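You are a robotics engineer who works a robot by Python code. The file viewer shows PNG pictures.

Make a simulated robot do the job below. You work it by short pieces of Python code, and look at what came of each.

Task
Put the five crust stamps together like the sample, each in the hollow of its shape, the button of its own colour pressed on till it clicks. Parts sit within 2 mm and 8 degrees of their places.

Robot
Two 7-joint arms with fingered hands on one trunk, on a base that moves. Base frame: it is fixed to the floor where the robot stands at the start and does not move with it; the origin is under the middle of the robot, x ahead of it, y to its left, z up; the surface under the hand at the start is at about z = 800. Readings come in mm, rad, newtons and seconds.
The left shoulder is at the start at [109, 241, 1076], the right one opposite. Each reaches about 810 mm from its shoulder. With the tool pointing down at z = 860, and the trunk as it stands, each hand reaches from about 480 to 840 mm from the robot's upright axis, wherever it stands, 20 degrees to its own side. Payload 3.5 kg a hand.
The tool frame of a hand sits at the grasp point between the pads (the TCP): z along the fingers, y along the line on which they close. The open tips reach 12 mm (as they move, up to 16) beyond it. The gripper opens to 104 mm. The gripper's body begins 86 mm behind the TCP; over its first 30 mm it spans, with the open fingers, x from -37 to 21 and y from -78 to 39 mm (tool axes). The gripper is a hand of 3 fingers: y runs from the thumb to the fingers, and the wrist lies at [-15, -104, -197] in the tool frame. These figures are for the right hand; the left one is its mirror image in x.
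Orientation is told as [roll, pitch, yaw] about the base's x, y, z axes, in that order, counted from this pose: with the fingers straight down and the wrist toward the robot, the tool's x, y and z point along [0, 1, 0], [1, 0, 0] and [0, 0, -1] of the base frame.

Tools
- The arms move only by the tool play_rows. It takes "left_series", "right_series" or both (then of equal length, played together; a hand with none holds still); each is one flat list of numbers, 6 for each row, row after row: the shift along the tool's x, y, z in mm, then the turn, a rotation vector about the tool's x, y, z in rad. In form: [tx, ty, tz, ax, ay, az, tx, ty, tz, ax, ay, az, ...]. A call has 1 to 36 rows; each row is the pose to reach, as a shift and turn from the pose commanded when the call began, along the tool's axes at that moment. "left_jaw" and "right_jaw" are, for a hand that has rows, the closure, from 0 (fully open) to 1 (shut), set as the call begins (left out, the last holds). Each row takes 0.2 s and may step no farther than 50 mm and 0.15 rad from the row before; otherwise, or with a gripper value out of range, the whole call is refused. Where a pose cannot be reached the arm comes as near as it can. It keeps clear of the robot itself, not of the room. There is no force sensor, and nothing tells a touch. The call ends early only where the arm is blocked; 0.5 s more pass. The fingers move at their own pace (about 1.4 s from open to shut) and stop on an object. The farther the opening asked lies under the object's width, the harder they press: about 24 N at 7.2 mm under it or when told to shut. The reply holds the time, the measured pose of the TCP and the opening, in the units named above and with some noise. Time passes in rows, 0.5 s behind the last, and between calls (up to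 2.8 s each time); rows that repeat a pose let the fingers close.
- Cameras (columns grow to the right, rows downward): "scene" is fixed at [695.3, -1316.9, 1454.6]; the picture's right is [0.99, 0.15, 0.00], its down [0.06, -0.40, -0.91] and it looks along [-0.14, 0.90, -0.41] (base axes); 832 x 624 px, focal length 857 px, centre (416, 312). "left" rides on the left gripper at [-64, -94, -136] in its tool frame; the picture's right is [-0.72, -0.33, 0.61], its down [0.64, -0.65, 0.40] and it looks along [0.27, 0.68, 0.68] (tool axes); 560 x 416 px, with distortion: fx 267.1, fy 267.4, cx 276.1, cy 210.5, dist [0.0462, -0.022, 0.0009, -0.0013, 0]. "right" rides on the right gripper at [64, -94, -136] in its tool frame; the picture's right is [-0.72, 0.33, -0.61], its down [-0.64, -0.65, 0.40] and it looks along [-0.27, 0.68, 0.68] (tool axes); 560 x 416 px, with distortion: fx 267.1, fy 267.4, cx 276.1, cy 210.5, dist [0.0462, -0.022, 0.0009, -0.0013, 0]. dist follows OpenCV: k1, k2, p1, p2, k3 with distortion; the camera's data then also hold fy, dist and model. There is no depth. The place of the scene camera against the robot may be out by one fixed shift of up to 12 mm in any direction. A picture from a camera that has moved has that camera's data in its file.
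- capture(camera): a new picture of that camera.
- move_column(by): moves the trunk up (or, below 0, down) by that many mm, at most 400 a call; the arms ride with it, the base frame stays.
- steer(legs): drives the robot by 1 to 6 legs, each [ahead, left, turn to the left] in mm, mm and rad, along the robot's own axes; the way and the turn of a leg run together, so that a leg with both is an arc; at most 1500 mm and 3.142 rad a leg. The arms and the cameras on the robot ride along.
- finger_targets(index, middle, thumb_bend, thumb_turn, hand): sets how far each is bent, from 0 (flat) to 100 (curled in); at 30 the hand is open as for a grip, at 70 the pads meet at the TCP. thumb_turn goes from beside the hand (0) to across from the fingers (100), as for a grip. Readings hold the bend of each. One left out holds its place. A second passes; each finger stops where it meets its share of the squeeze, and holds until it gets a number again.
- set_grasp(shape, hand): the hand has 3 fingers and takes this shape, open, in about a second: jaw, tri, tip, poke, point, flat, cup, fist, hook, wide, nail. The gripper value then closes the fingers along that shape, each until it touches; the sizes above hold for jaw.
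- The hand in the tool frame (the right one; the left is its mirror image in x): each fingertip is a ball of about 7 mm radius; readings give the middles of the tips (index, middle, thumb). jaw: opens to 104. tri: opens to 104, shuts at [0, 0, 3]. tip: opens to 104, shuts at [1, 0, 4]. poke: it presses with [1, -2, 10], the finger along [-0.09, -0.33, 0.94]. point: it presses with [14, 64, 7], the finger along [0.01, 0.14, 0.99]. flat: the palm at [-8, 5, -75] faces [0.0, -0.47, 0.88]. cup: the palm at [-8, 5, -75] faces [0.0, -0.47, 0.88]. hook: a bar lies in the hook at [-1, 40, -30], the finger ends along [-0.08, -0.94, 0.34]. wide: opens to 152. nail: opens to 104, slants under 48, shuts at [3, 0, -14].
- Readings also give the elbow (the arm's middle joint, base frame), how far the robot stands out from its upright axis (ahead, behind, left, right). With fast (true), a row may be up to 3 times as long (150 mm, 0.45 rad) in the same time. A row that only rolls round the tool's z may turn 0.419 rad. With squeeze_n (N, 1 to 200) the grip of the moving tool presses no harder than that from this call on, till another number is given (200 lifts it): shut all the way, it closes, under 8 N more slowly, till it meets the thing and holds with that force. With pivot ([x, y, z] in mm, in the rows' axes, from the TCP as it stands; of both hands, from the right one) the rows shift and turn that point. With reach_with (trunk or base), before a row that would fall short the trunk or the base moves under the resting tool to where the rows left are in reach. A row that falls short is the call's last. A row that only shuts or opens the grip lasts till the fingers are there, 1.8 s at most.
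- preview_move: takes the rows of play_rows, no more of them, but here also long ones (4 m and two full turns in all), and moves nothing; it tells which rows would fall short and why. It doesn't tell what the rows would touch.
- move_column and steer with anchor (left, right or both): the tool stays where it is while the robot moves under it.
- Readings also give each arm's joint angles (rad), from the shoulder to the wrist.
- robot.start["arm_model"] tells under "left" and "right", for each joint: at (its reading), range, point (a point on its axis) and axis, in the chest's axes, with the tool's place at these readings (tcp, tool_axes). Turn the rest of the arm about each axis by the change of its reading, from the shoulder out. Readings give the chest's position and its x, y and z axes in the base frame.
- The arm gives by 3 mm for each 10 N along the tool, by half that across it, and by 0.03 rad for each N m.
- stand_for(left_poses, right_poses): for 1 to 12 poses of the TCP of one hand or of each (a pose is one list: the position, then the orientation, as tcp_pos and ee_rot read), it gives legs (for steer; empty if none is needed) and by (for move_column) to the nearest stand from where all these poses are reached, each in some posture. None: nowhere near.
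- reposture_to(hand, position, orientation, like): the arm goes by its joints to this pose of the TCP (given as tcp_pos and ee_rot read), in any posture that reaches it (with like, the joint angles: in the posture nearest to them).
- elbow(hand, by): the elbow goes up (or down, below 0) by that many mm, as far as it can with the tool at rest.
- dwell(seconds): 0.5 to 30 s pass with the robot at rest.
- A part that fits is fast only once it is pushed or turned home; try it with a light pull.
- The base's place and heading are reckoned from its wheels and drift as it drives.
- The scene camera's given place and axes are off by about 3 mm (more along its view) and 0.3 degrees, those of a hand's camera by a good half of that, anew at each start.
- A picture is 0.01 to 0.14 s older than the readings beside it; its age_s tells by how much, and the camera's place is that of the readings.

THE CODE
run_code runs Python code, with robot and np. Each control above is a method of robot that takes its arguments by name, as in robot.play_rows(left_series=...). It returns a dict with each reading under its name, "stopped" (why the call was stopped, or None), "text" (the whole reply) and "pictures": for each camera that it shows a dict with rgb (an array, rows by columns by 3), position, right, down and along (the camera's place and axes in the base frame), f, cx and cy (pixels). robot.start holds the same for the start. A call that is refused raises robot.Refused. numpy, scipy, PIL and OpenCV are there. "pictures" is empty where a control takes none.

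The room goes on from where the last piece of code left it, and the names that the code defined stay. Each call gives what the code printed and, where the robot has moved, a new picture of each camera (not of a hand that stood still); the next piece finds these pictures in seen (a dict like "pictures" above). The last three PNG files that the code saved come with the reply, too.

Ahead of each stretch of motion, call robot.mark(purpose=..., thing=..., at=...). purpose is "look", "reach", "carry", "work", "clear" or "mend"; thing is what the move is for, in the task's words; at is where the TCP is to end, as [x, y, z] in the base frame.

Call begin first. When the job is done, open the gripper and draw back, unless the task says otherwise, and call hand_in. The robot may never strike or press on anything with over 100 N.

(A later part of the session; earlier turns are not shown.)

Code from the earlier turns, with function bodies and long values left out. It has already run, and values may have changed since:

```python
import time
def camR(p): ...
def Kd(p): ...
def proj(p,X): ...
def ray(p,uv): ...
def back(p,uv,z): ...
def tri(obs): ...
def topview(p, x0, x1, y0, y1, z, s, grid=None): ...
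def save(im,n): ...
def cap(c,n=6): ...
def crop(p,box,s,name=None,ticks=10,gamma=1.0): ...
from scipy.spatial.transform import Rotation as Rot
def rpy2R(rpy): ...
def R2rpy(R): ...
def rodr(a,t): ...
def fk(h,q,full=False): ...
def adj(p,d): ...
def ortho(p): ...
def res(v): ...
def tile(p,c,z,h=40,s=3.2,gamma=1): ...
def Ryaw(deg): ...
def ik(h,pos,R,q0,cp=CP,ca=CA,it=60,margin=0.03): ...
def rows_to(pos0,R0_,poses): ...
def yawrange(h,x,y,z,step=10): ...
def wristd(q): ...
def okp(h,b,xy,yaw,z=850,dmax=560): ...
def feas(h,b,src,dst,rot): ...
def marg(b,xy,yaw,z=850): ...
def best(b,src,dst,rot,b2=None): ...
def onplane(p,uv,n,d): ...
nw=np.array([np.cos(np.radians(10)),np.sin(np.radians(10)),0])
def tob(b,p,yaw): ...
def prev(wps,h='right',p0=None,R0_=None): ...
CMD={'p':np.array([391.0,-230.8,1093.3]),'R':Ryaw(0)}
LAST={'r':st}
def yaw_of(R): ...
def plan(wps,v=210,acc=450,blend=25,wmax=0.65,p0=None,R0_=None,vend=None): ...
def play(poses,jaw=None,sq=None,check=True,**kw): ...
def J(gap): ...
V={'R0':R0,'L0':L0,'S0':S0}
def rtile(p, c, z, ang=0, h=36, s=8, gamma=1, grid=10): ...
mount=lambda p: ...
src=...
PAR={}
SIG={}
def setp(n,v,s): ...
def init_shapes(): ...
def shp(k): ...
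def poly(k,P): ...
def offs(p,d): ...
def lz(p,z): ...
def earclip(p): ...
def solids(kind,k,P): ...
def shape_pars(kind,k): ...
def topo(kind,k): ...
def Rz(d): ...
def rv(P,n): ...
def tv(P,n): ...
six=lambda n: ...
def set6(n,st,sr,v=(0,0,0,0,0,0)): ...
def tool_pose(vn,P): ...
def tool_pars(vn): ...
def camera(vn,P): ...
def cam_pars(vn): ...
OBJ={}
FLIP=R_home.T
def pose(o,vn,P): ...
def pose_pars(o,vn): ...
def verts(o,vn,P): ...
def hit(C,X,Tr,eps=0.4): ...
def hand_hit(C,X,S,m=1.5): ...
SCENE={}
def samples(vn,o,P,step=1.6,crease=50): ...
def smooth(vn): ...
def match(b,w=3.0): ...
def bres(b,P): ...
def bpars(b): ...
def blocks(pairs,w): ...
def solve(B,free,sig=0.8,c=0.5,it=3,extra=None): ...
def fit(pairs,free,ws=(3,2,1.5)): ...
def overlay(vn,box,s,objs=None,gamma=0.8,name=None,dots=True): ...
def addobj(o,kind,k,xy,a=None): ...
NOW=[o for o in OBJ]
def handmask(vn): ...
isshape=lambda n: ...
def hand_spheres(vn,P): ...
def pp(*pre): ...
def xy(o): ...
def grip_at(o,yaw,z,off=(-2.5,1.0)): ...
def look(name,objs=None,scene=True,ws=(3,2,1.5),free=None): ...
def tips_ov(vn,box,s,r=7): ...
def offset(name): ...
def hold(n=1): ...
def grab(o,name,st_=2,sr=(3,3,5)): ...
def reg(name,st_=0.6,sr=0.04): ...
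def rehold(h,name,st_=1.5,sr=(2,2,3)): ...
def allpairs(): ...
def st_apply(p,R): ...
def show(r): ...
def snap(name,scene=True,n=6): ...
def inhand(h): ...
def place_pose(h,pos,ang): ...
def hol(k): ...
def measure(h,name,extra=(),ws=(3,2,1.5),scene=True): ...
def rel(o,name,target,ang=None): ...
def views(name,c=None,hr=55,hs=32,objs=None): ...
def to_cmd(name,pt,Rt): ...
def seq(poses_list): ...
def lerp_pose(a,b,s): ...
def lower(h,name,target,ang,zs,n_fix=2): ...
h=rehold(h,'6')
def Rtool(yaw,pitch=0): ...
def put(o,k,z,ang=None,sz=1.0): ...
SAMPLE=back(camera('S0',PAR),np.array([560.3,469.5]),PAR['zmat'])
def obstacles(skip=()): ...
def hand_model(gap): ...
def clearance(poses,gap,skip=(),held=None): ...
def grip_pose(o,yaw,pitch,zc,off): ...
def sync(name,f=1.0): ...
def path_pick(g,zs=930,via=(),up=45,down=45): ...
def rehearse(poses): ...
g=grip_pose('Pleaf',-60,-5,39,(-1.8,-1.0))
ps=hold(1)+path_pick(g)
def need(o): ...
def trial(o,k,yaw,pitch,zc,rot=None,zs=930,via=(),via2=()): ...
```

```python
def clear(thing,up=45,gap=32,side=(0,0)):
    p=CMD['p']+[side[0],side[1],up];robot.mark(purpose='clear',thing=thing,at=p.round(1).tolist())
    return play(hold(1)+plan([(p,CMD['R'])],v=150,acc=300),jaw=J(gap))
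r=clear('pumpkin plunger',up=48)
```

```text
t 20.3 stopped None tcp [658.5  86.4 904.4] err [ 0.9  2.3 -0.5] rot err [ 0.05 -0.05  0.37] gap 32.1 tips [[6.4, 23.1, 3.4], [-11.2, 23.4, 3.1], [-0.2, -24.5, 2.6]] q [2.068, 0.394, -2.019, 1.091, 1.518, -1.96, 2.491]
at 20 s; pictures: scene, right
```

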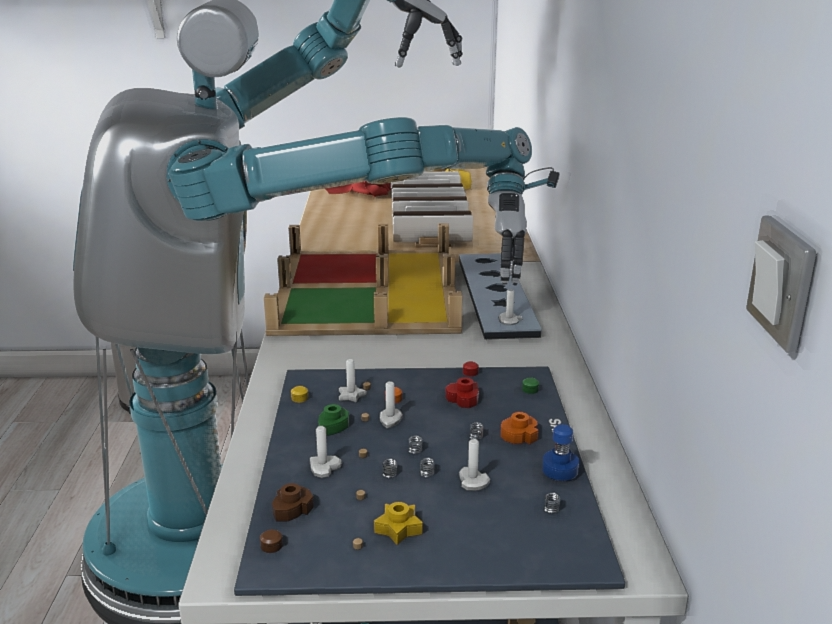

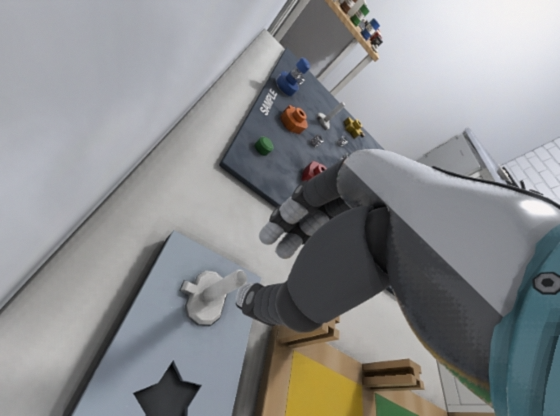

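```python
look('7',objs=[o for o in NOW if o!='tPpumpkin'])
o='tPpumpkin';measure(o,'7');rel(o,'7',hol('pumpkin'),PAR['tray:a']);views('7',hol('pumpkin')+[0,0,25])
```

```text
fit 0.44 tool [657.9  84.6 904.3] minus cmd [ 0.3  0.5 -0.6] rpy [  0.23  -4.23 -87.26]
{'v7:x': 0.55, 'v7:y': 0.78, 'v7:z': -1.03, 'v7:rx': 0.02, 'v7:ry': -0.01, 'v7:rz': 0.03}
{'tPpumpkin:x': 656.72, 'tPpumpkin:y': 85.53, 'tPpumpkin:z': 814.2, 'tPpumpkin:rx': -0.35, 'tPpumpkin:ry': -0.09, 'tPpumpkin:rz': 10.67}
fit 0.49 sd [0.18, 0.24, 0.34, 0.42, 0.32, 0.66]
tPpumpkin off [ 0.34  0.87 -4.5 ] lean xy deg [-0.09  0.35] turn -1.9
at 20 s; pictures: a.png
```

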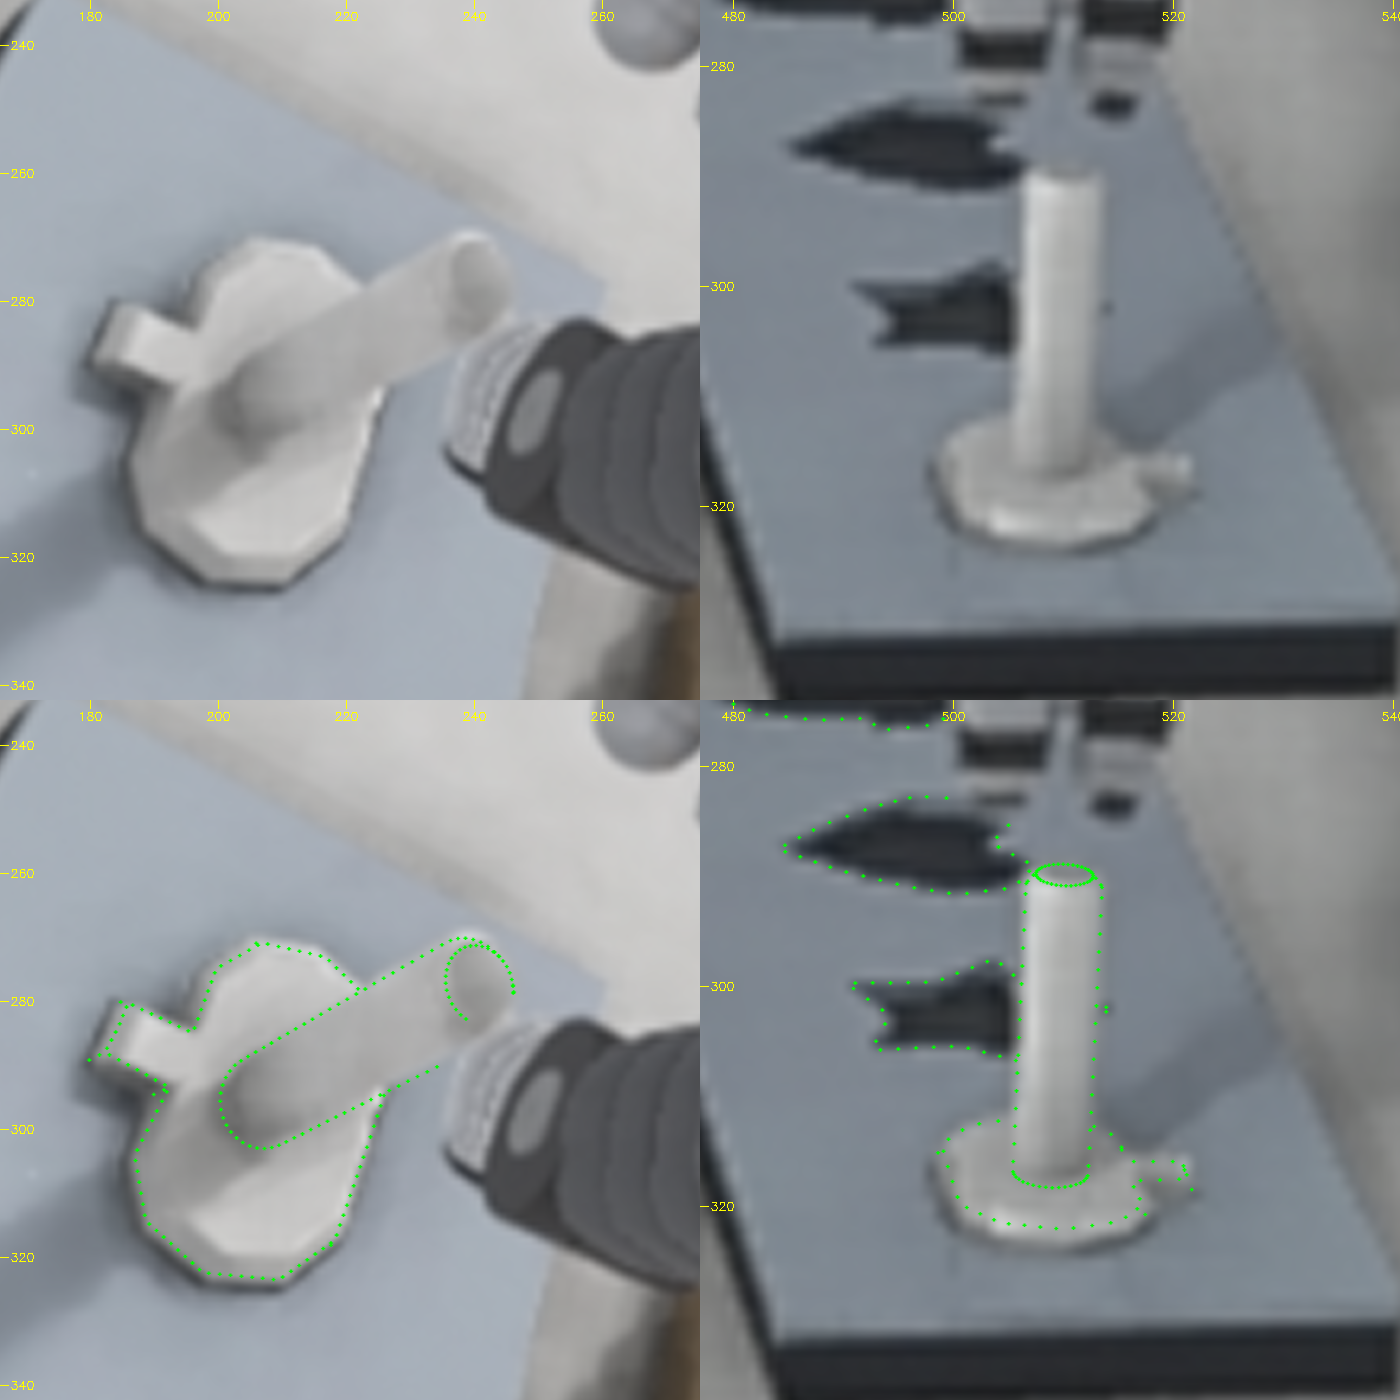

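```python
for n,v in (('p.ct',2.9),('p.h',8.0),('p.z2',5.0),('p.z1',2.0),('p.cb',1.7)): setp(n,v,0)
def path_pick(g,zs=925,via=(),down=50):
    p0,R0_=CMD['p'],CMD['R'];v=g[0]-p0;v[2]=0;v/=np.linalg.norm(v)
    w=[(np.r_[p0[:2]+35*v[:2],max(zs,p0[2]+10)],lerp_pose((p0,R0_),g,0.06)[1])]+list(via)+[(np.r_[g[0][:2]-45*v[:2],zs],lerp_pose((p0,R0_),g,0.97)[1]),(np.r_[g[0][:2],g[0][2]+down],g[1]),g]
    return plan(w,v=235,acc=330,blend=28)
NAME={'P':'plunger','C':'cutter','S':'spring','B':'button'}
def thing(o): return 'spring' if o[0]=='S' else o[1:]+' '+NAME[o[0]]
def reach(o,yaw,pitch,zc,off,gap,go=True,**kw):
    g=grip_pose(o,yaw,pitch,zc,off);ps=path_pick(g,**kw);c=clearance(ps,gap);print(len(ps),c)
    if not go: print(rehearse(ps));return
    assert c[0][1]>=3
    robot.mark(purpose='reach',thing=thing(o),at=g[0].round(1).tolist());return play(ps,jaw=J(gap))
r=reach('Pleaf',-45,-5,39,(-1.8,-1.0),32)
```

```text
14 [('wall', 8), ('Pleaf', 9), ('tPpumpkin', 23), ('Bpumpkin', 30)]
t 23.4 stopped None tcp [ 510.8 -267.5  853.4] err [ 3.3  2.  -0.3] rot err [ 0.01 -0.07  0.15] gap 32.1 tips [[6.4, 23.1, 3.4], [-11.2, 23.4, 3.1], [-0.2, -24.5, 2.6]] q [2.403, 2.133, -2.068, 2.304, 0.632, -1.616, 1.314]
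at 23 s; pictures: scene, right
```

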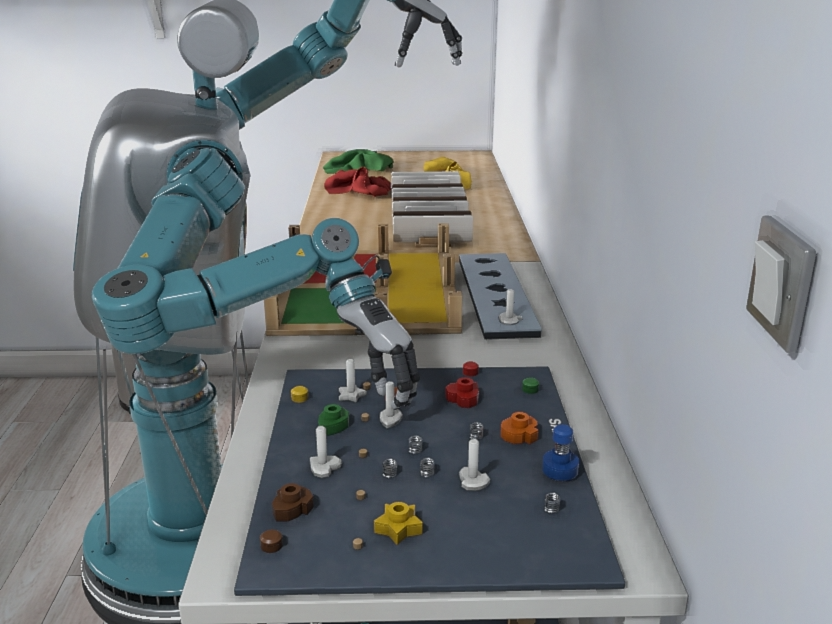

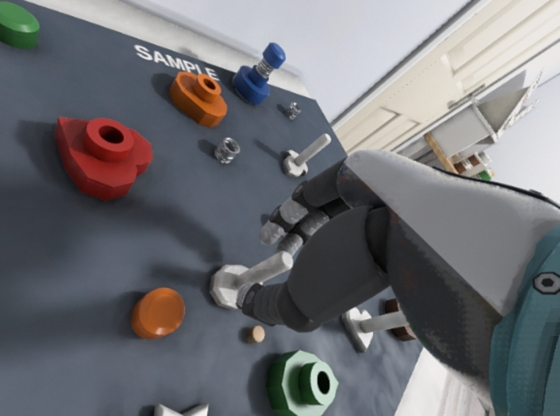

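```python
def between(o,name,zc):
    t,Rt=tool_pose('R'+name,PAR);print(o,'in tool',(Rt.T@(np.r_[xy(o),PAR['zmat']+zc]-t)).round(2))
look('8');measure('Pleaf','8');between('Pleaf','8',39);views('8')
```

```text
fit 0.33 tool [ 510.5 -268.6  853.4] minus cmd [ 3.   0.9 -0.2] rpy [ -0.09  -4.97 -44.79]
{'v8:x': -0.06, 'v8:y': -0.64, 'v8:z': 0.71, 'v8:rx': 0.01, 'v8:ry': 0.05, 'v8:rz': 0.04}
{'Pleaf:x': 505.73, 'Pleaf:y': -269.96, 'Pleaf:a': -89.98}
fit 0.33 sd [0.09, 0.14, 0.0, 0.0, 0.0, 0.0]
Pleaf in tool [-4.32 -2.66  2.94]
at 23 s; pictures: a.png
```

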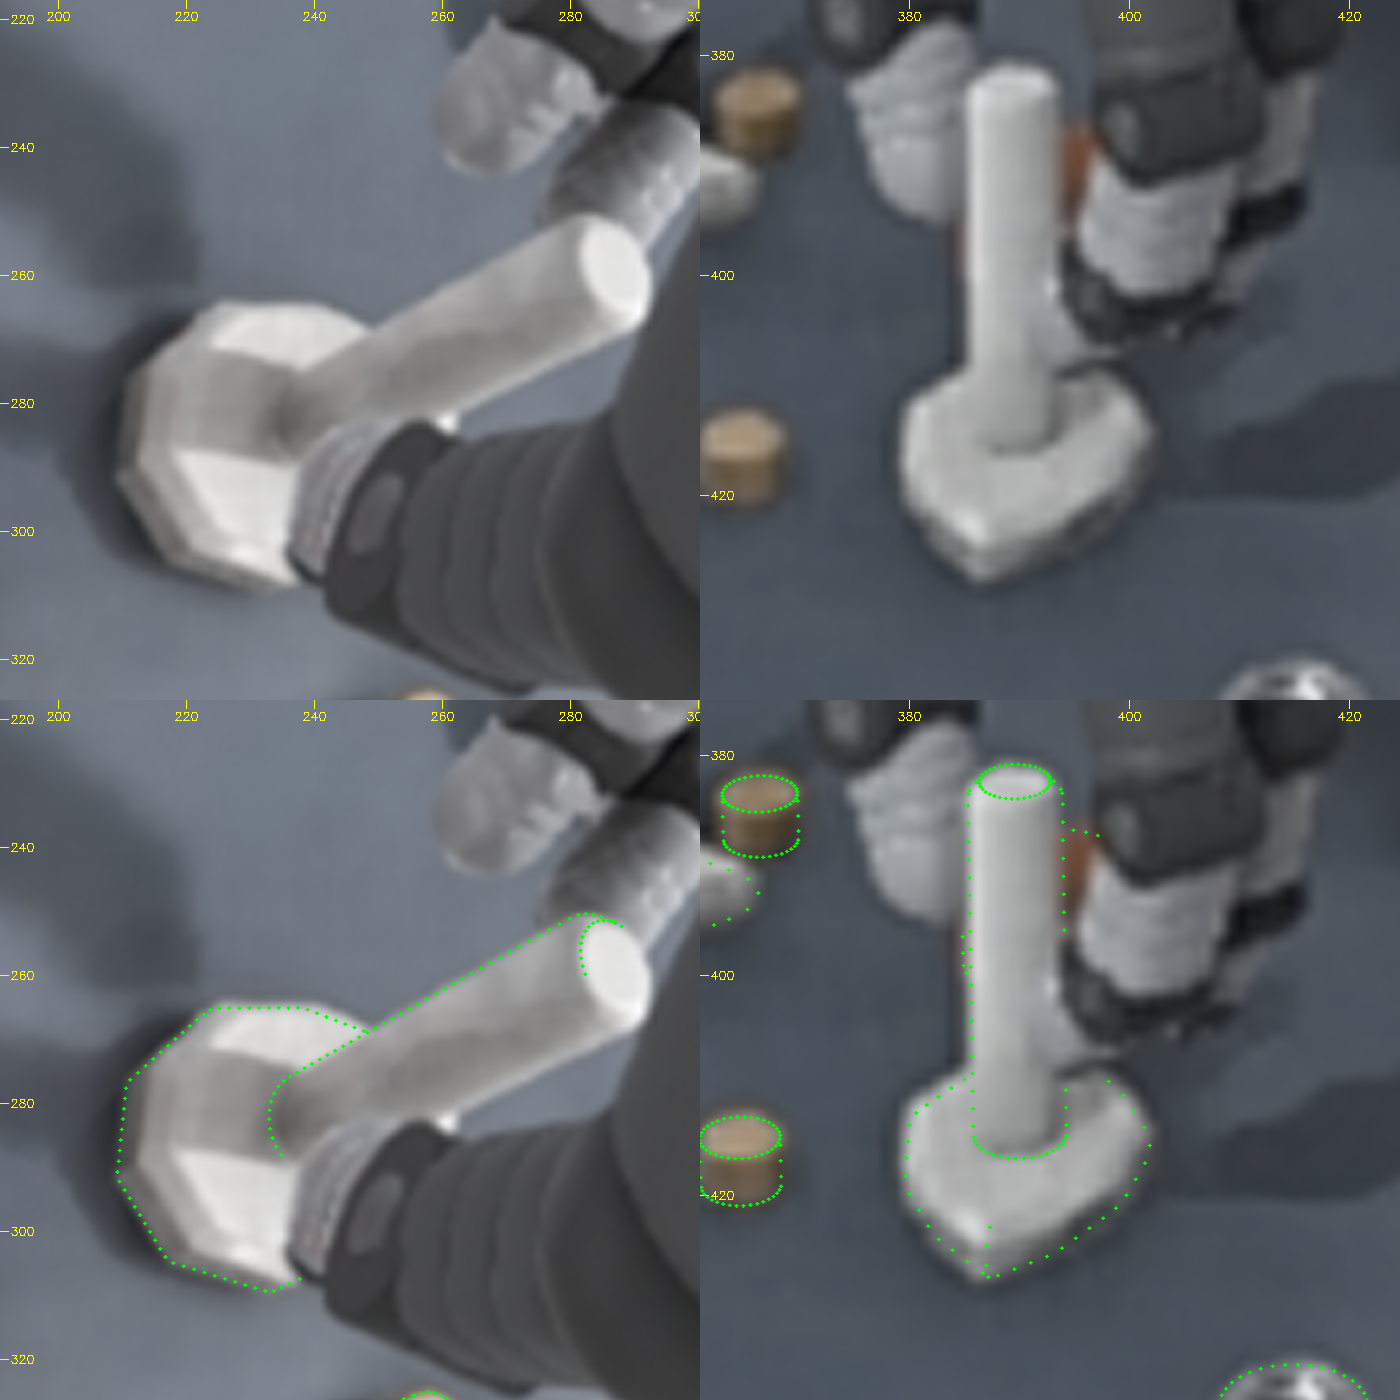

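```python
def resync(name):
    """take the measured tool pose as the commanded one (position wholly, heading in part)"""
    d,dR=offset(name);CMD['p']=CMD['p']+d;w=Rot.from_matrix(dR).as_rotvec();CMD['R']=Rot.from_rotvec(0.5*w).as_matrix()@CMD['R']
    V['R'+name]['cmd']=(CMD['p'].copy(),CMD['R'].copy())
def nominal(o,tag):
    """held copy of o from the commanded grip pose"""
    p,R=pose(o,None,PAR);F=CMD['R']@FLIP;h='h'+o+tag;Rl=F.T@R
    zc=Rl[:,2];w=np.cross([0,0,1.],zc);Rt_=Rot.from_rotvec(w*np.arcsin(np.linalg.norm(w))/max(np.linalg.norm(w),1e-9)).as_matrix();Q=Rt_.T@Rl
    OBJ[h]=OBJ[o][:2]+('held',);set6(h+':',(1.5,1.5,0.7),(2,2,3 if OBJ[o][0] in 'PC' else 0),np.r_[F.T@(p-CMD['p']),np.degrees(w[:2]),np.degrees(np.arctan2(Q[1,0],Q[0,0]))]);return h
def close(o,sq=12):
    r=play(hold(1),jaw=1,sq=sq,check=False);NOW.remove(o);return nominal(o,'0')
def held_balls(h):
    t,R=inhand(h);kind=OBJ[h][0];r_={'P':23,'C':28,'S':9,'B':12.5}[kind]
    return np.array([np.r_[t+R@[(r_-3)*np.cos(a),(r_-3)*np.sin(a),3],3] for a in np.arange(12)*np.pi/6])
def carry(h,o,k,dz,zs,via=(),yaw=None,go=True,lift=55,gap=8,down=40,v=235):
    ang=PAR['tray:a']
    if OBJ[h][0] in 'PC':
        a0=np.degrees(np.arctan2(*(CMD['R']@inhand(h)[1])[1::-1,0]))
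        if k=='star': ang=ang+72*np.round(((a0+(0 if yaw is None else yaw-yaw_of(CMD['R']))-ang))/72)
    else: ang=np.degrees(np.arctan2(*(CMD['R']@inhand(h)[1])[1::-1,0]))+yaw-yaw_of(CMD['R'])
    g=place_pose(h,hol(k)+[0,0,dz],ang);a=(CMD['p'],CMD['R']);vv=g[0]-a[0];vv[2]=0;vv/=np.linalg.norm(vv)
    vi=list(via);v1=vv if not vi else np.r_[np.array(vi[0][0][:2])-a[0][:2],0];v1=v1/np.linalg.norm(v1);v2=vv if not vi else np.r_[g[0][:2]-np.array(vi[-1][0][:2]),0];v2=v2/np.linalg.norm(v2)
    w=[(a[0]+[0,0,lift],a[1]),(np.r_[a[0][:2]+35*v1[:2],zs],lerp_pose(a,g,0.03)[1])]+vi+[(np.r_[g[0][:2]-40*v2[:2],zs],lerp_pose(a,g,0.97)[1]),(g[0]+[0,0,down],g[1]),g]
    ps=plan(w,v=v,acc=300,blend=28);c=clearance(ps,gap,held=held_balls(h));print(len(ps),'place yaw',round(yaw_of(g[1])),c)
    if not go: print(rehearse(ps));return ang
    robot.mark(purpose='carry',thing=thing(o),at=(g[0]-[0,0,8]).round(1).tolist());play(ps);return ang
resync('8')
g=grip_pose('Pleaf',-45,-5,39,(-1.8,-1.0));r=play([g])
h=close('Pleaf');pp(h)
assert 2<LAST['r']['right_finger_gap']<12
ang=carry(h,'Pleaf','leaf',8,950,go=False)
```

```text
t 23.8 stopped None tcp [ 506.2 -267.9  853.1] err [-1.3  1.3 -0.6] rot err [ 0.09 -0.15  0.16] gap 32.1 tips [[6.4, 23.1, 3.4], [-11.2, 23.4, 3.1], [-0.2, -24.5, 2.6]] q [2.398, 2.143, -2.061, 2.314, 0.632, -1.616, 1.311]
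t 26.0 stopped None tcp [ 506.3 -267.9  852.9] err [-1.2  1.3 -0.8] rot err [0.09 0.01 0.15] gap 3.5 tips [[7.3, 3.4, 4.4], [-11.2, 7.1, 4.5], [0.2, -11.8, 1.9]] q [2.398, 2.143, -2.061, 2.313, 0.632, -1.616, 1.311]
{'hPleaf0:x': -4.4, 'hPleaf0:y': -1.8, 'hPleaf0:z': -42.15, 'hPleaf0:rx': 0.0, 'hPleaf0:ry': 4.99, 'hPleaf0:rz': -44.98}
22 place yaw 58 [('G1', 8), ('Bpumpkin', 24), ('frame', 28), ('Cleaf', 30)]
every row is in reach
at 26 s; pictures: scene, right
```

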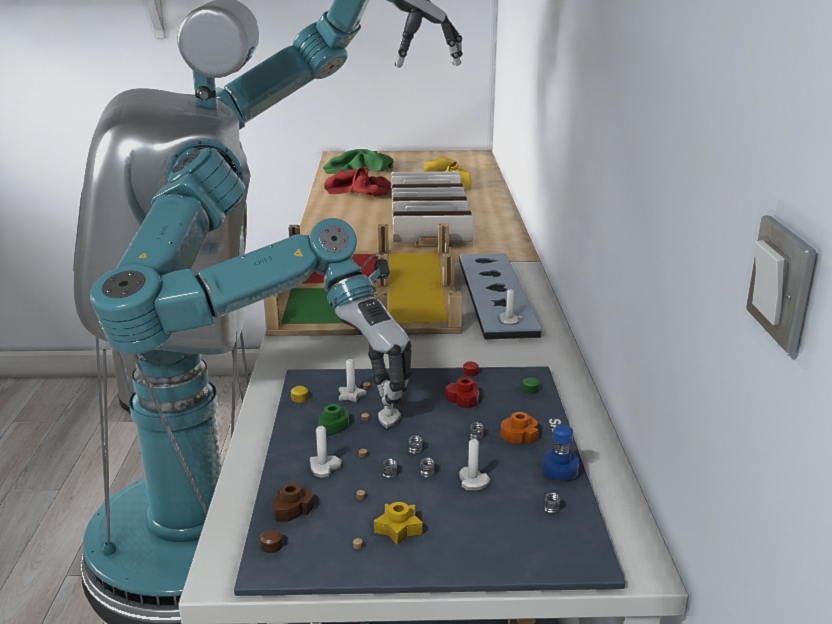

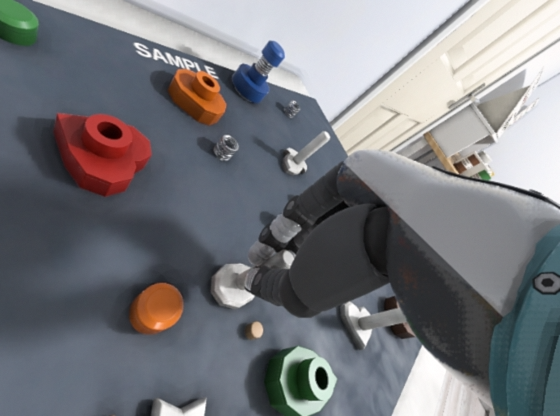

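```python
look('9');h=rehold(h,'9',(1.5,1.5,0.6),(2,2,2));measure(h,'9');views('9')
ang=carry(h,'Pleaf','leaf',7,950)
```

```text
fit 0.36 tool [ 507.7 -269.1  853.2] minus cmd [ 0.2  0.1 -0.4] rpy [ -0.09  -4.99 -44.77]
{'v9:x': -0.66, 'v9:y': 1.39, 'v9:z': -0.39, 'v9:rx': 0.03, 'v9:ry': 0.07, 'v9:rz': 0.01}
{'hPleaf9:x': -5.25, 'hPleaf9:y': -4.1, 'hPleaf9:z': -41.04, 'hPleaf9:rx': 0.25, 'hPleaf9:ry': 4.49, 'hPleaf9:rz': -43.08}
fit 0.37 sd [0.21, 0.18, 0.27, 0.52, 0.39, 0.99]
22 place yaw 56 [('G1', 6), ('Bpumpkin', 24), ('Cleaf', 28), ('frame', 29)]
t 30.7 stopped None tcp [587.5 376.  866.9] err [-2.  -1.6 -0.1] rot err [ 0.11 -0.11  0.04] gap 1.0 tips [[5.9, 2.3, 4.5], [-10.8, 5.2, 4.2], [-0.3, -11.5, 2.5]] q [1.955, 0.347, -1.847, 1.431, 1.262, -0.752, 0.719]
at 31 s; pictures: scene, right, a.png
```

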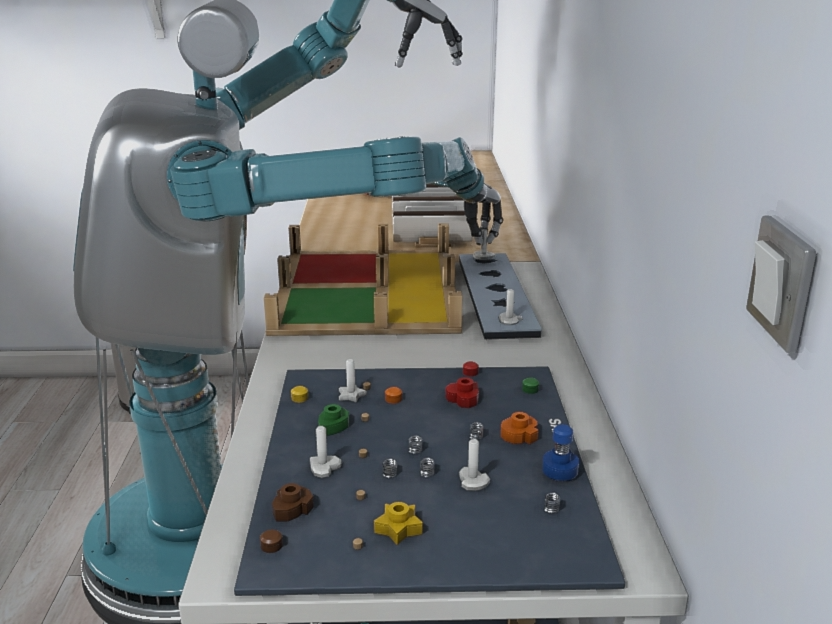

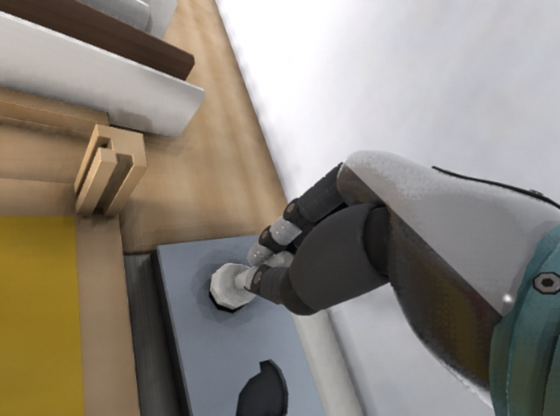

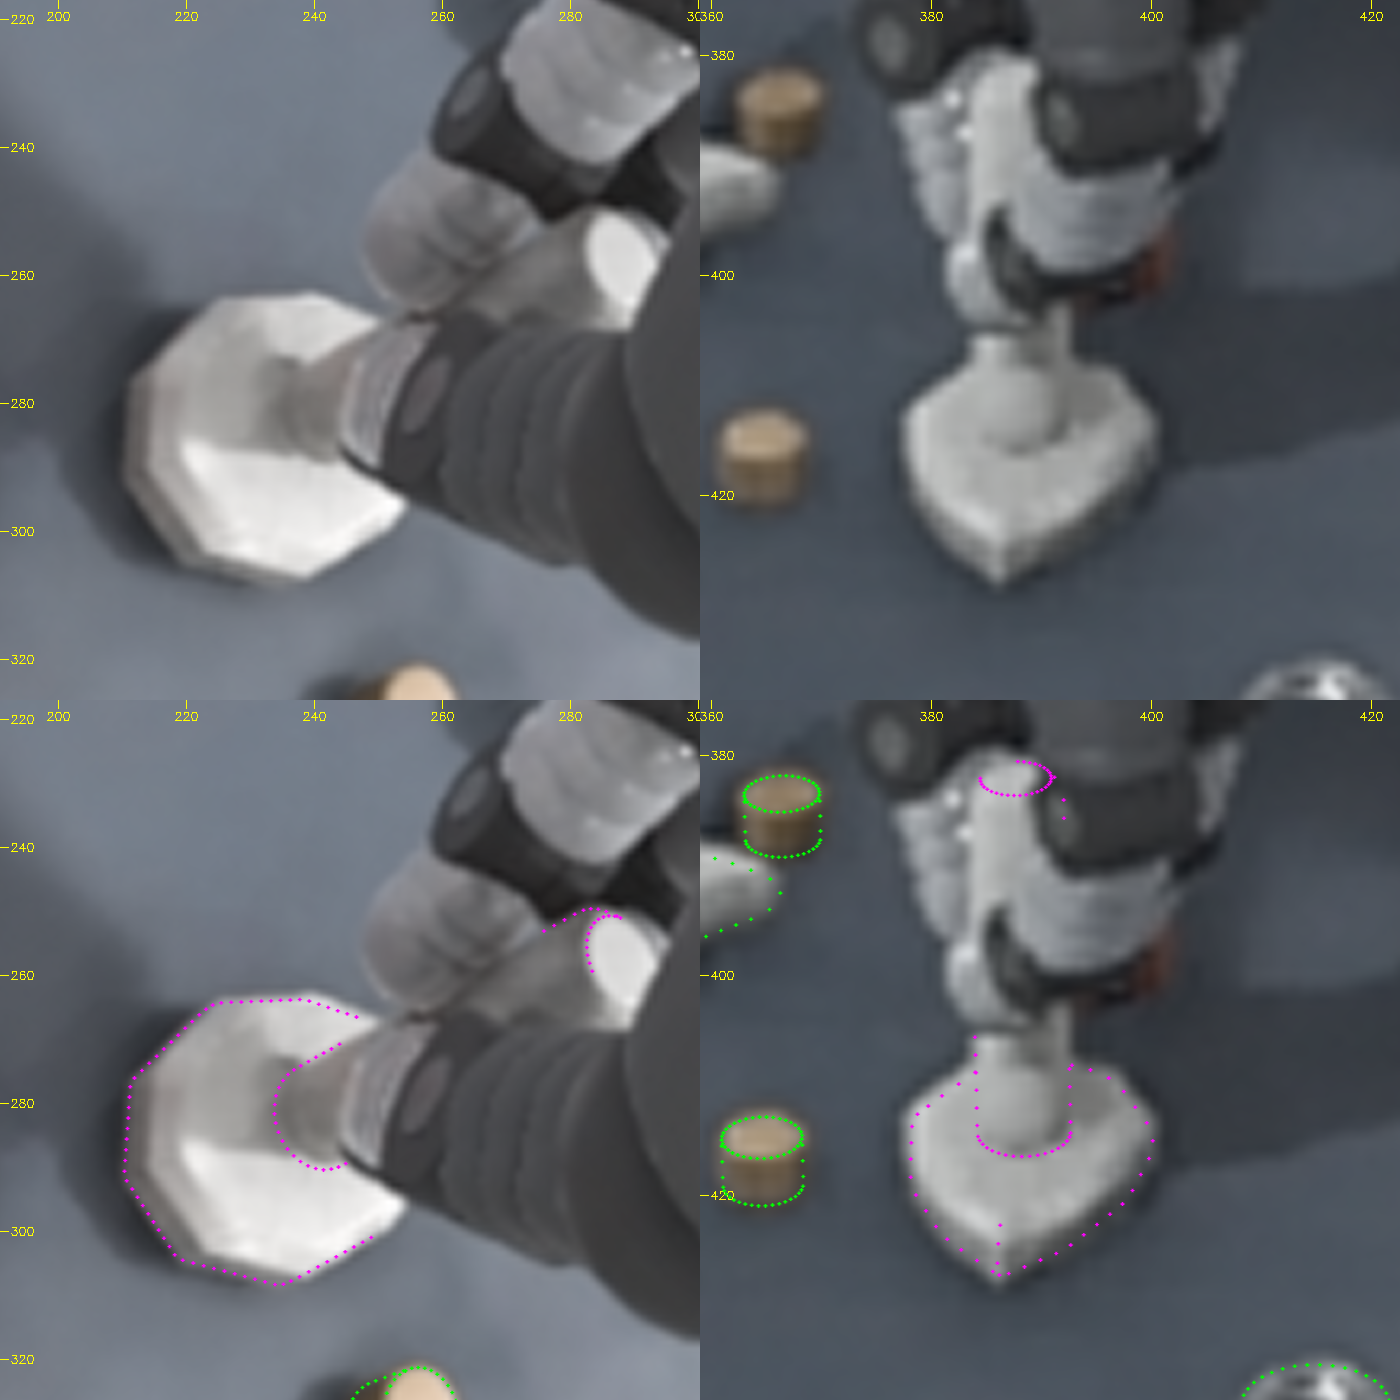

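```python
look('10',objs=[o for o in NOW if o!='Hleaf']);h=rehold(h,'10',(1.5,1.5,0.4),(2,2,2));measure(h,'10');rel(h,'10',hol('leaf'),ang);print(offset('10')[0]);views('10')
```

```text
fit 0.24 tool [586.2 378.  866.9] minus cmd [-3.3  0.3 -0.1] rpy [-0.48 -4.7  55.7 ]
{'v10:x': 0.02, 'v10:y': 0.32, 'v10:z': -0.33, 'v10:rx': 0.0, 'v10:ry': 0.0, 'v10:rz': 0.0}
{'hPleaf10:x': -5.65, 'hPleaf10:y': -3.68, 'hPleaf10:z': -40.99, 'hPleaf10:rx': 1.02, 'hPleaf10:ry': 4.48, 'hPleaf10:rz': -44.91}
fit 0.44 sd [0.23, 0.2, 0.34, 0.49, 0.55, 1.06]
hPleaf10 off [-4.01  0.36  7.17] lean xy deg [ 0.33 -0.48] turn -1.76
[-3.64319538  0.4199145   0.13192066]
at 31 s; pictures: a.png
```

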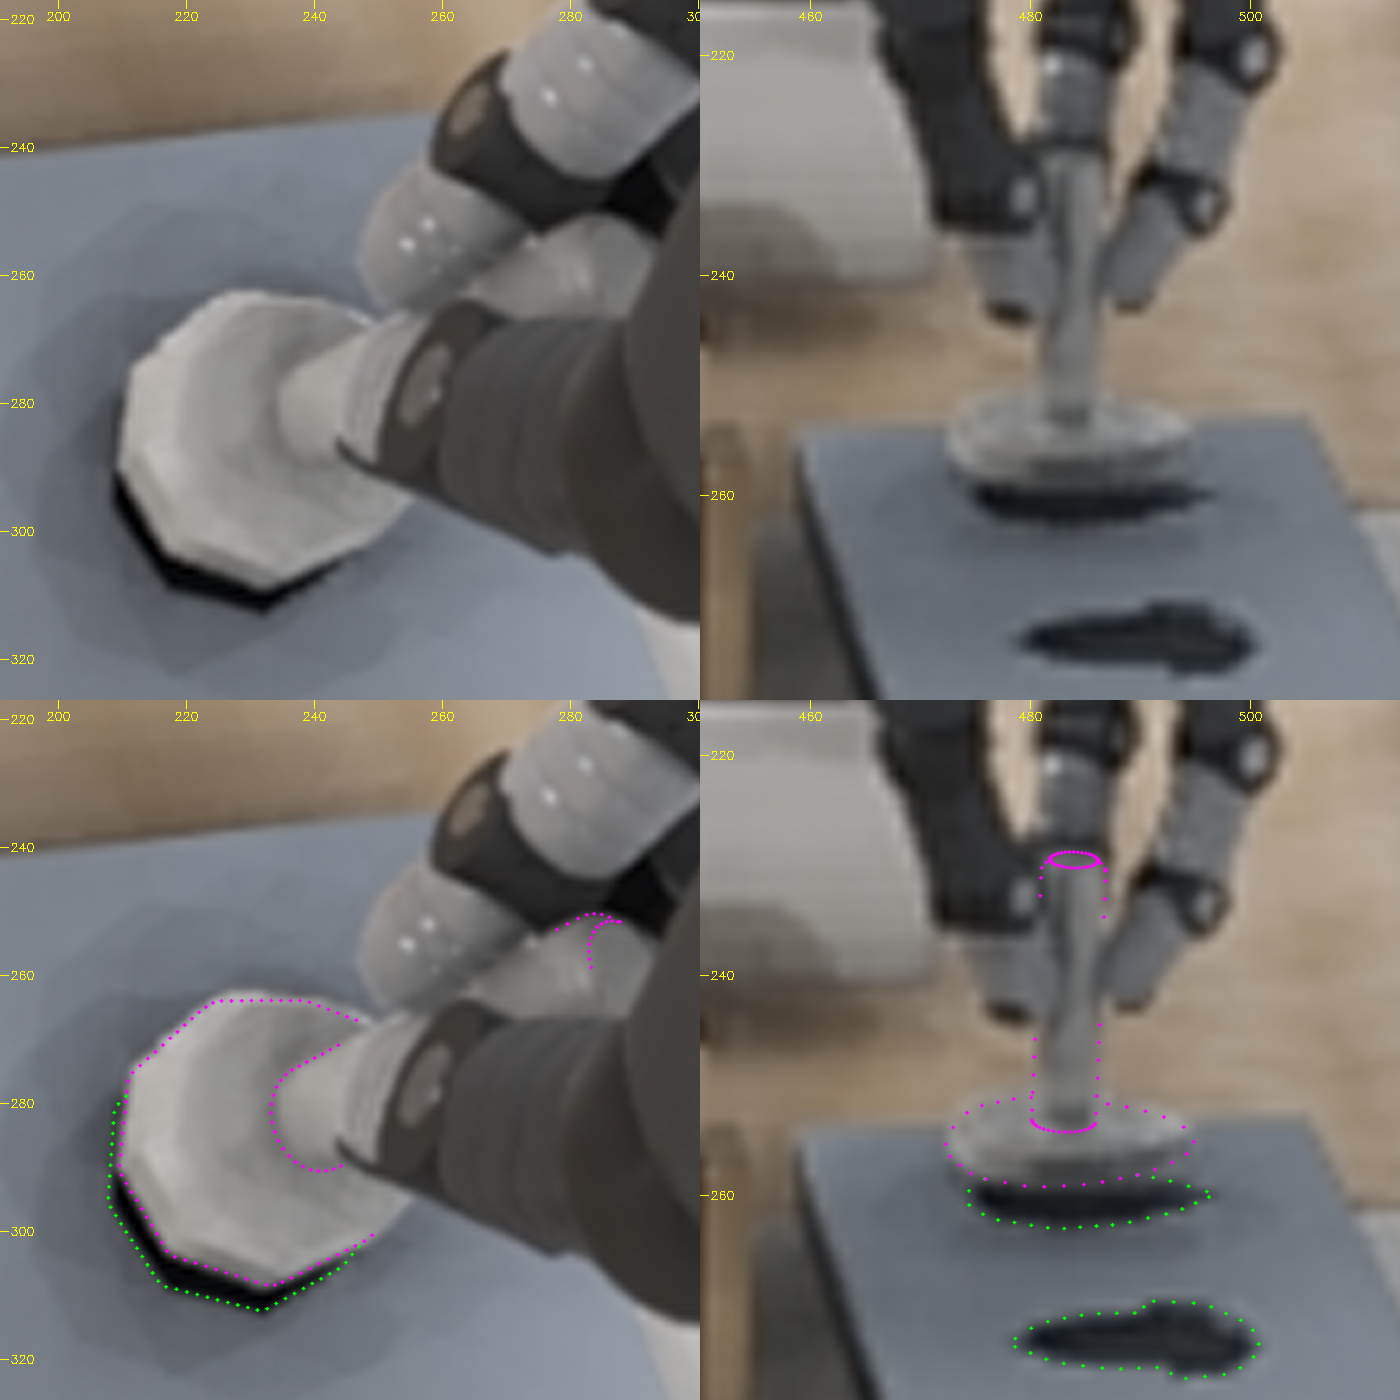

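```python
sv={n:PAR[n] for n in six(h+':')};SIG[h+':rz']=20
for a0 in (-54,-49,-44,-39):
    PAR.update(sv);PAR[h+':rz']=a0
    r,B=fit([('R10',h),('S10',h)],lambda n:n.startswith(h+':'),(3,2,2,1.5,1.5));print(a0,r,[round(float(PAR[n]),2) for n in six(h+':')],round(float(np.mean(np.minimum(B[0]['e']**2,1)*B[0]['w'])),3))
box=(200,250,300,320)
save(np.vstack([np.hstack([crop(V['R9'],box,7),crop(V['R10'],box,7)]),np.hstack([overlay('R9',box,7),overlay('R10',box,7)])]),'a.png')
save(np.hstack([rtile(camera('R10',PAR),hol('leaf'),hol('leaf')[2]+7+4,12.57,s=9),rtile(camera('R9',PAR),np.r_[xy('Pleaf'),0],PAR['zmat']+5,-90,s=9)]),'b.png')
```

```text
-54 0.42 [-5.82, -3.79, -41.06, 0.96, 4.78, -46.48] 0.132
-49 0.42 [-5.82, -3.79, -41.06, 0.97, 4.8, -46.46] 0.133
-44 0.43 [-5.83, -3.79, -41.06, 0.97, 4.83, -46.45] 0.135
-39 0.44 [-5.83, -3.78, -41.06, 1.0, 4.83, -46.43] 0.136
at 31 s; pictures: a.png, b.png
```

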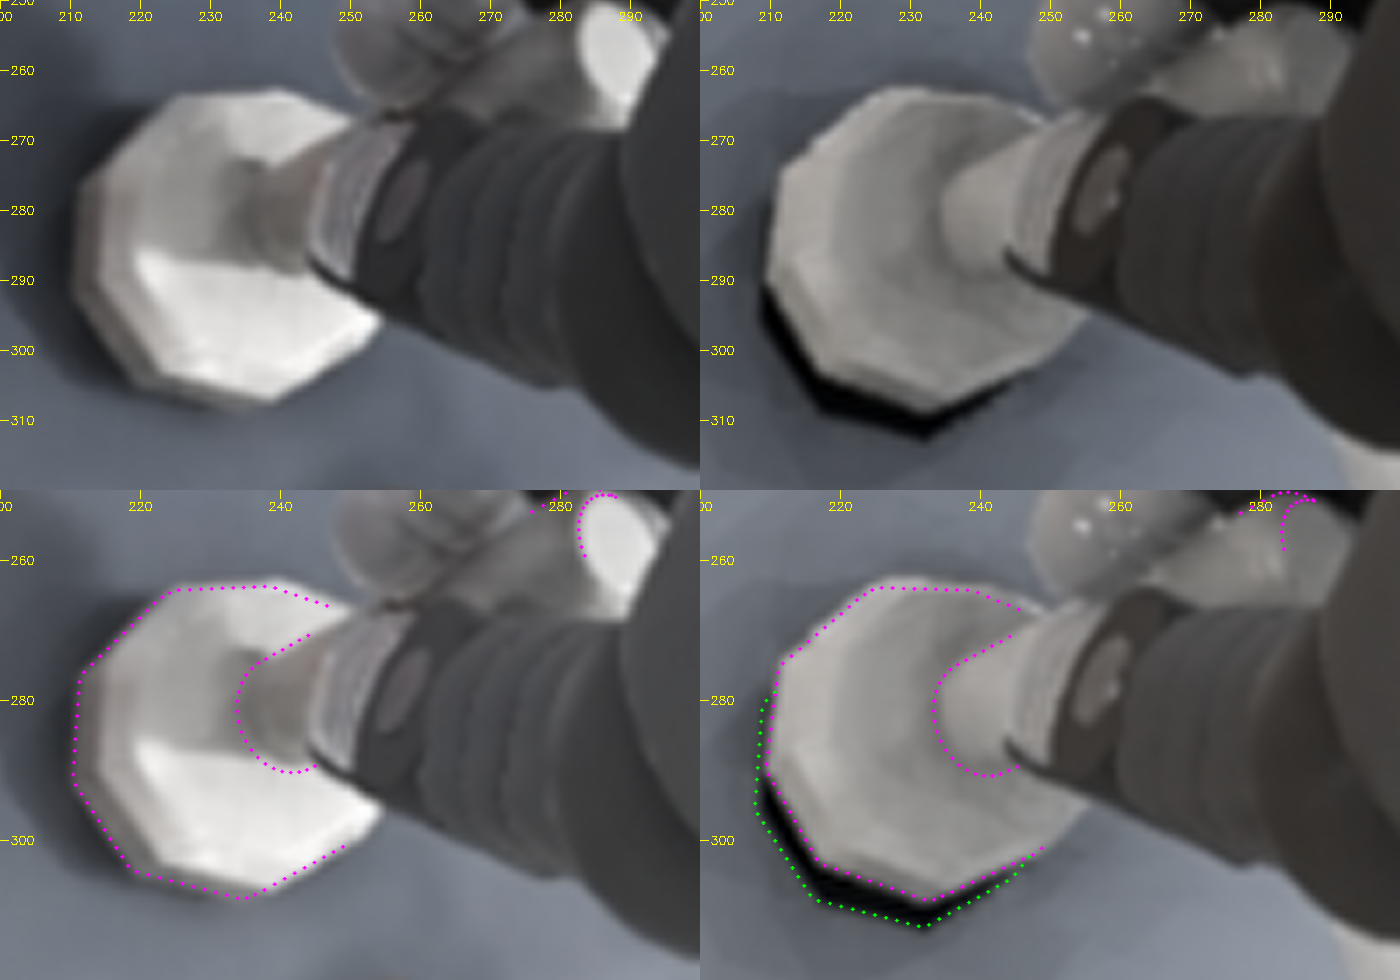

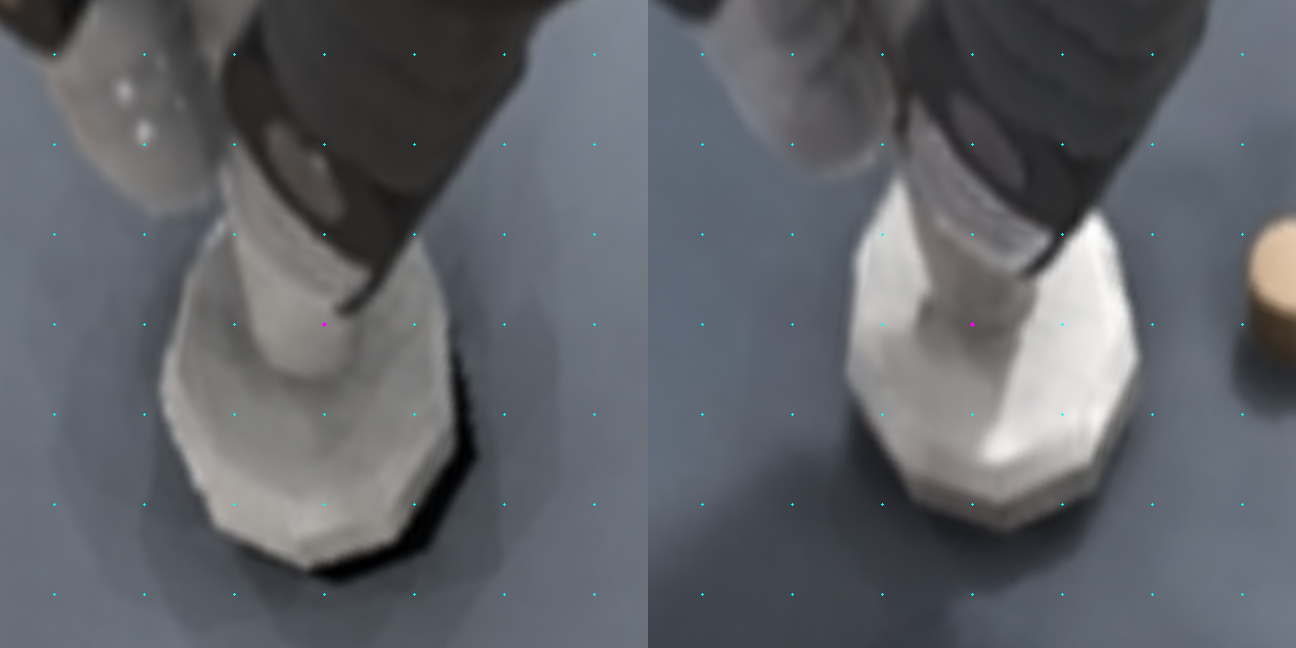

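```python
def allpairs(skip=()):
    return [(v,o) for v in SCENE for o in SCENE[v] if v[1:] not in skip and (v[0]!='S' or v=='S0' or OBJ[o][2]=='held' or (o[0]=='t' and v==LASTS[0]))]
LASTS=['S10']
for n in ('p.z2','p.z1','p.h'):SIG[n]=0.3
SCENE['R6']=[o for o in SCENE['R6'] if o[0]!='h'];SCENE['S6']=[]
t=time.time();print(fit(allpairs(),lambda n:True,ws=(2,1.5))[0],time.time()-t);pp('mt','sc','st1','z','tray','hPleaf','tP','v10','v9','v8','v7','v5');pp('p.','c.','s.','b.','leaf.')
rel(h,'10',hol('leaf'),ang);views('10')
```

```text
0.27 16.33510112762451
{'zmat': 810.79, 'ztray': 818.51, 'tray:x': 623.48, 'tray:y': 228.87, 'tray:a': 12.49, 'tray:pitch': 74.0, 'mt:x': 0.91, 'mt:y': -1.11, 'mt:z': -1.39, 'mt:rx': 0.07, 'mt:ry': -0.12, 'mt:rz': 0.05, 'sc:x': 4.52, 'sc:y': 6.98, 'sc:z': -1.2, 'sc:rx': -0.08, 'sc:ry': -0.0, 'sc:rz': -0.2, 'st1:x': -0.05, 'st1:y': -0.95, 'st1:z': -0.06, 'st1:rx': -0.0, 'st1:ry': 0.01, 'st1:rz': -0.27, 'v5:x': 0.07, 'v5:y': 0.73, 'v5:z': -0.1, 'v5:rx': -0.03, 'v5:ry': 0.01, 'v5:rz': 0.01, 'tPpumpkin:x': 656.25, 'tPpumpkin:y': 84.71, 'tPpumpkin:z': 814.56, 'tPpumpkin:rx': -0.1, 'tPpumpkin:ry': -0.32, 'tPpumpkin:rz': 12.91, 'v7:x': 0.31, 'v7:y': 0.14, 'v7:z': -0.39, 'v7:rx': 0.01, 'v7:ry': -0.0, 'v7:rz': 0.01, 'v8:x': 0.03, 'v8:y': -1.17, 'v8:z': 0.81, 'v8:rx': -0.01, 'v8:ry': -0.0, 'v8:rz': 0.01, 'hPleaf0:x': -4.4, 'hPleaf0:y': -1.8, 'hPleaf0:z': -42.15, 'hPleaf0:rx': 0.0, 'hPleaf0:ry': 4.99, 'hPleaf0:rz': -44.98, 'v9:x': -0.6, 'v9:y': 0.87, 'v9:z': -0.26, 'v9:rx': 0.02, 'v9:ry': 0.02, 'v9:rz': -0.02, 'hPleaf9:x': -5.44, 'hPleaf9:y': -4.09, 'hPleaf9:z': -41.46, 'hPleaf9:rx': 0.24, 'hPleaf9:ry': 4.77, 'hPleaf9:rz': -42.79, 'v10:x': -0.14, 'v10:y': 0.11, 'v10:z': 0.01, 'v10:rx': -0.0, 'v10:ry': 0.0, 'v10:rz': 0.0, 'hPleaf10:x': -5.9, 'hPleaf10:y':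 -3.66, 'hPleaf10:z': -40.98, 'hPleaf10:rx': 0.7, 'hPleaf10:ry': 4.24, 'hPleaf10:rz': -46.56}
{'leaf.v0': 25.62, 'leaf.u1': 8.63, 'leaf.v1': 16.93, 'leaf.u2': 14.69, 'leaf.v2': 5.41, 'leaf.u3': 16.56, 'leaf.v3': -7.31, 'leaf.u4': 10.36, 'leaf.v4': -18.68, 'leaf.v5': -22.78, 'p.c': 0.57, 'p.cb': 1.7, 'p.z1': 1.7, 'p.z2': 6.14, 'p.ct': 2.9, 'p.h': 8.94, 'p.r': 6.08, 'p.H': 60.11, 'p.cz': 2.04, 'p.cs': 1.5, 'c.w': 3.3, 'c.hb': 16.7, 'c.r': 12.1, 'c.H': 28.69, 'c.ri': 6.27, 's.r': 9.03, 's.H': 16.87, 'b.r': 12.48, 'b.H': 14.71, 'b.cz': 1.64, 'b.c': 1.94}
hPleaf10 off [-4.    0.33  7.21] lean xy deg [-0.06 -0.49] turn -3.42
at 31 s; pictures: a.png
```

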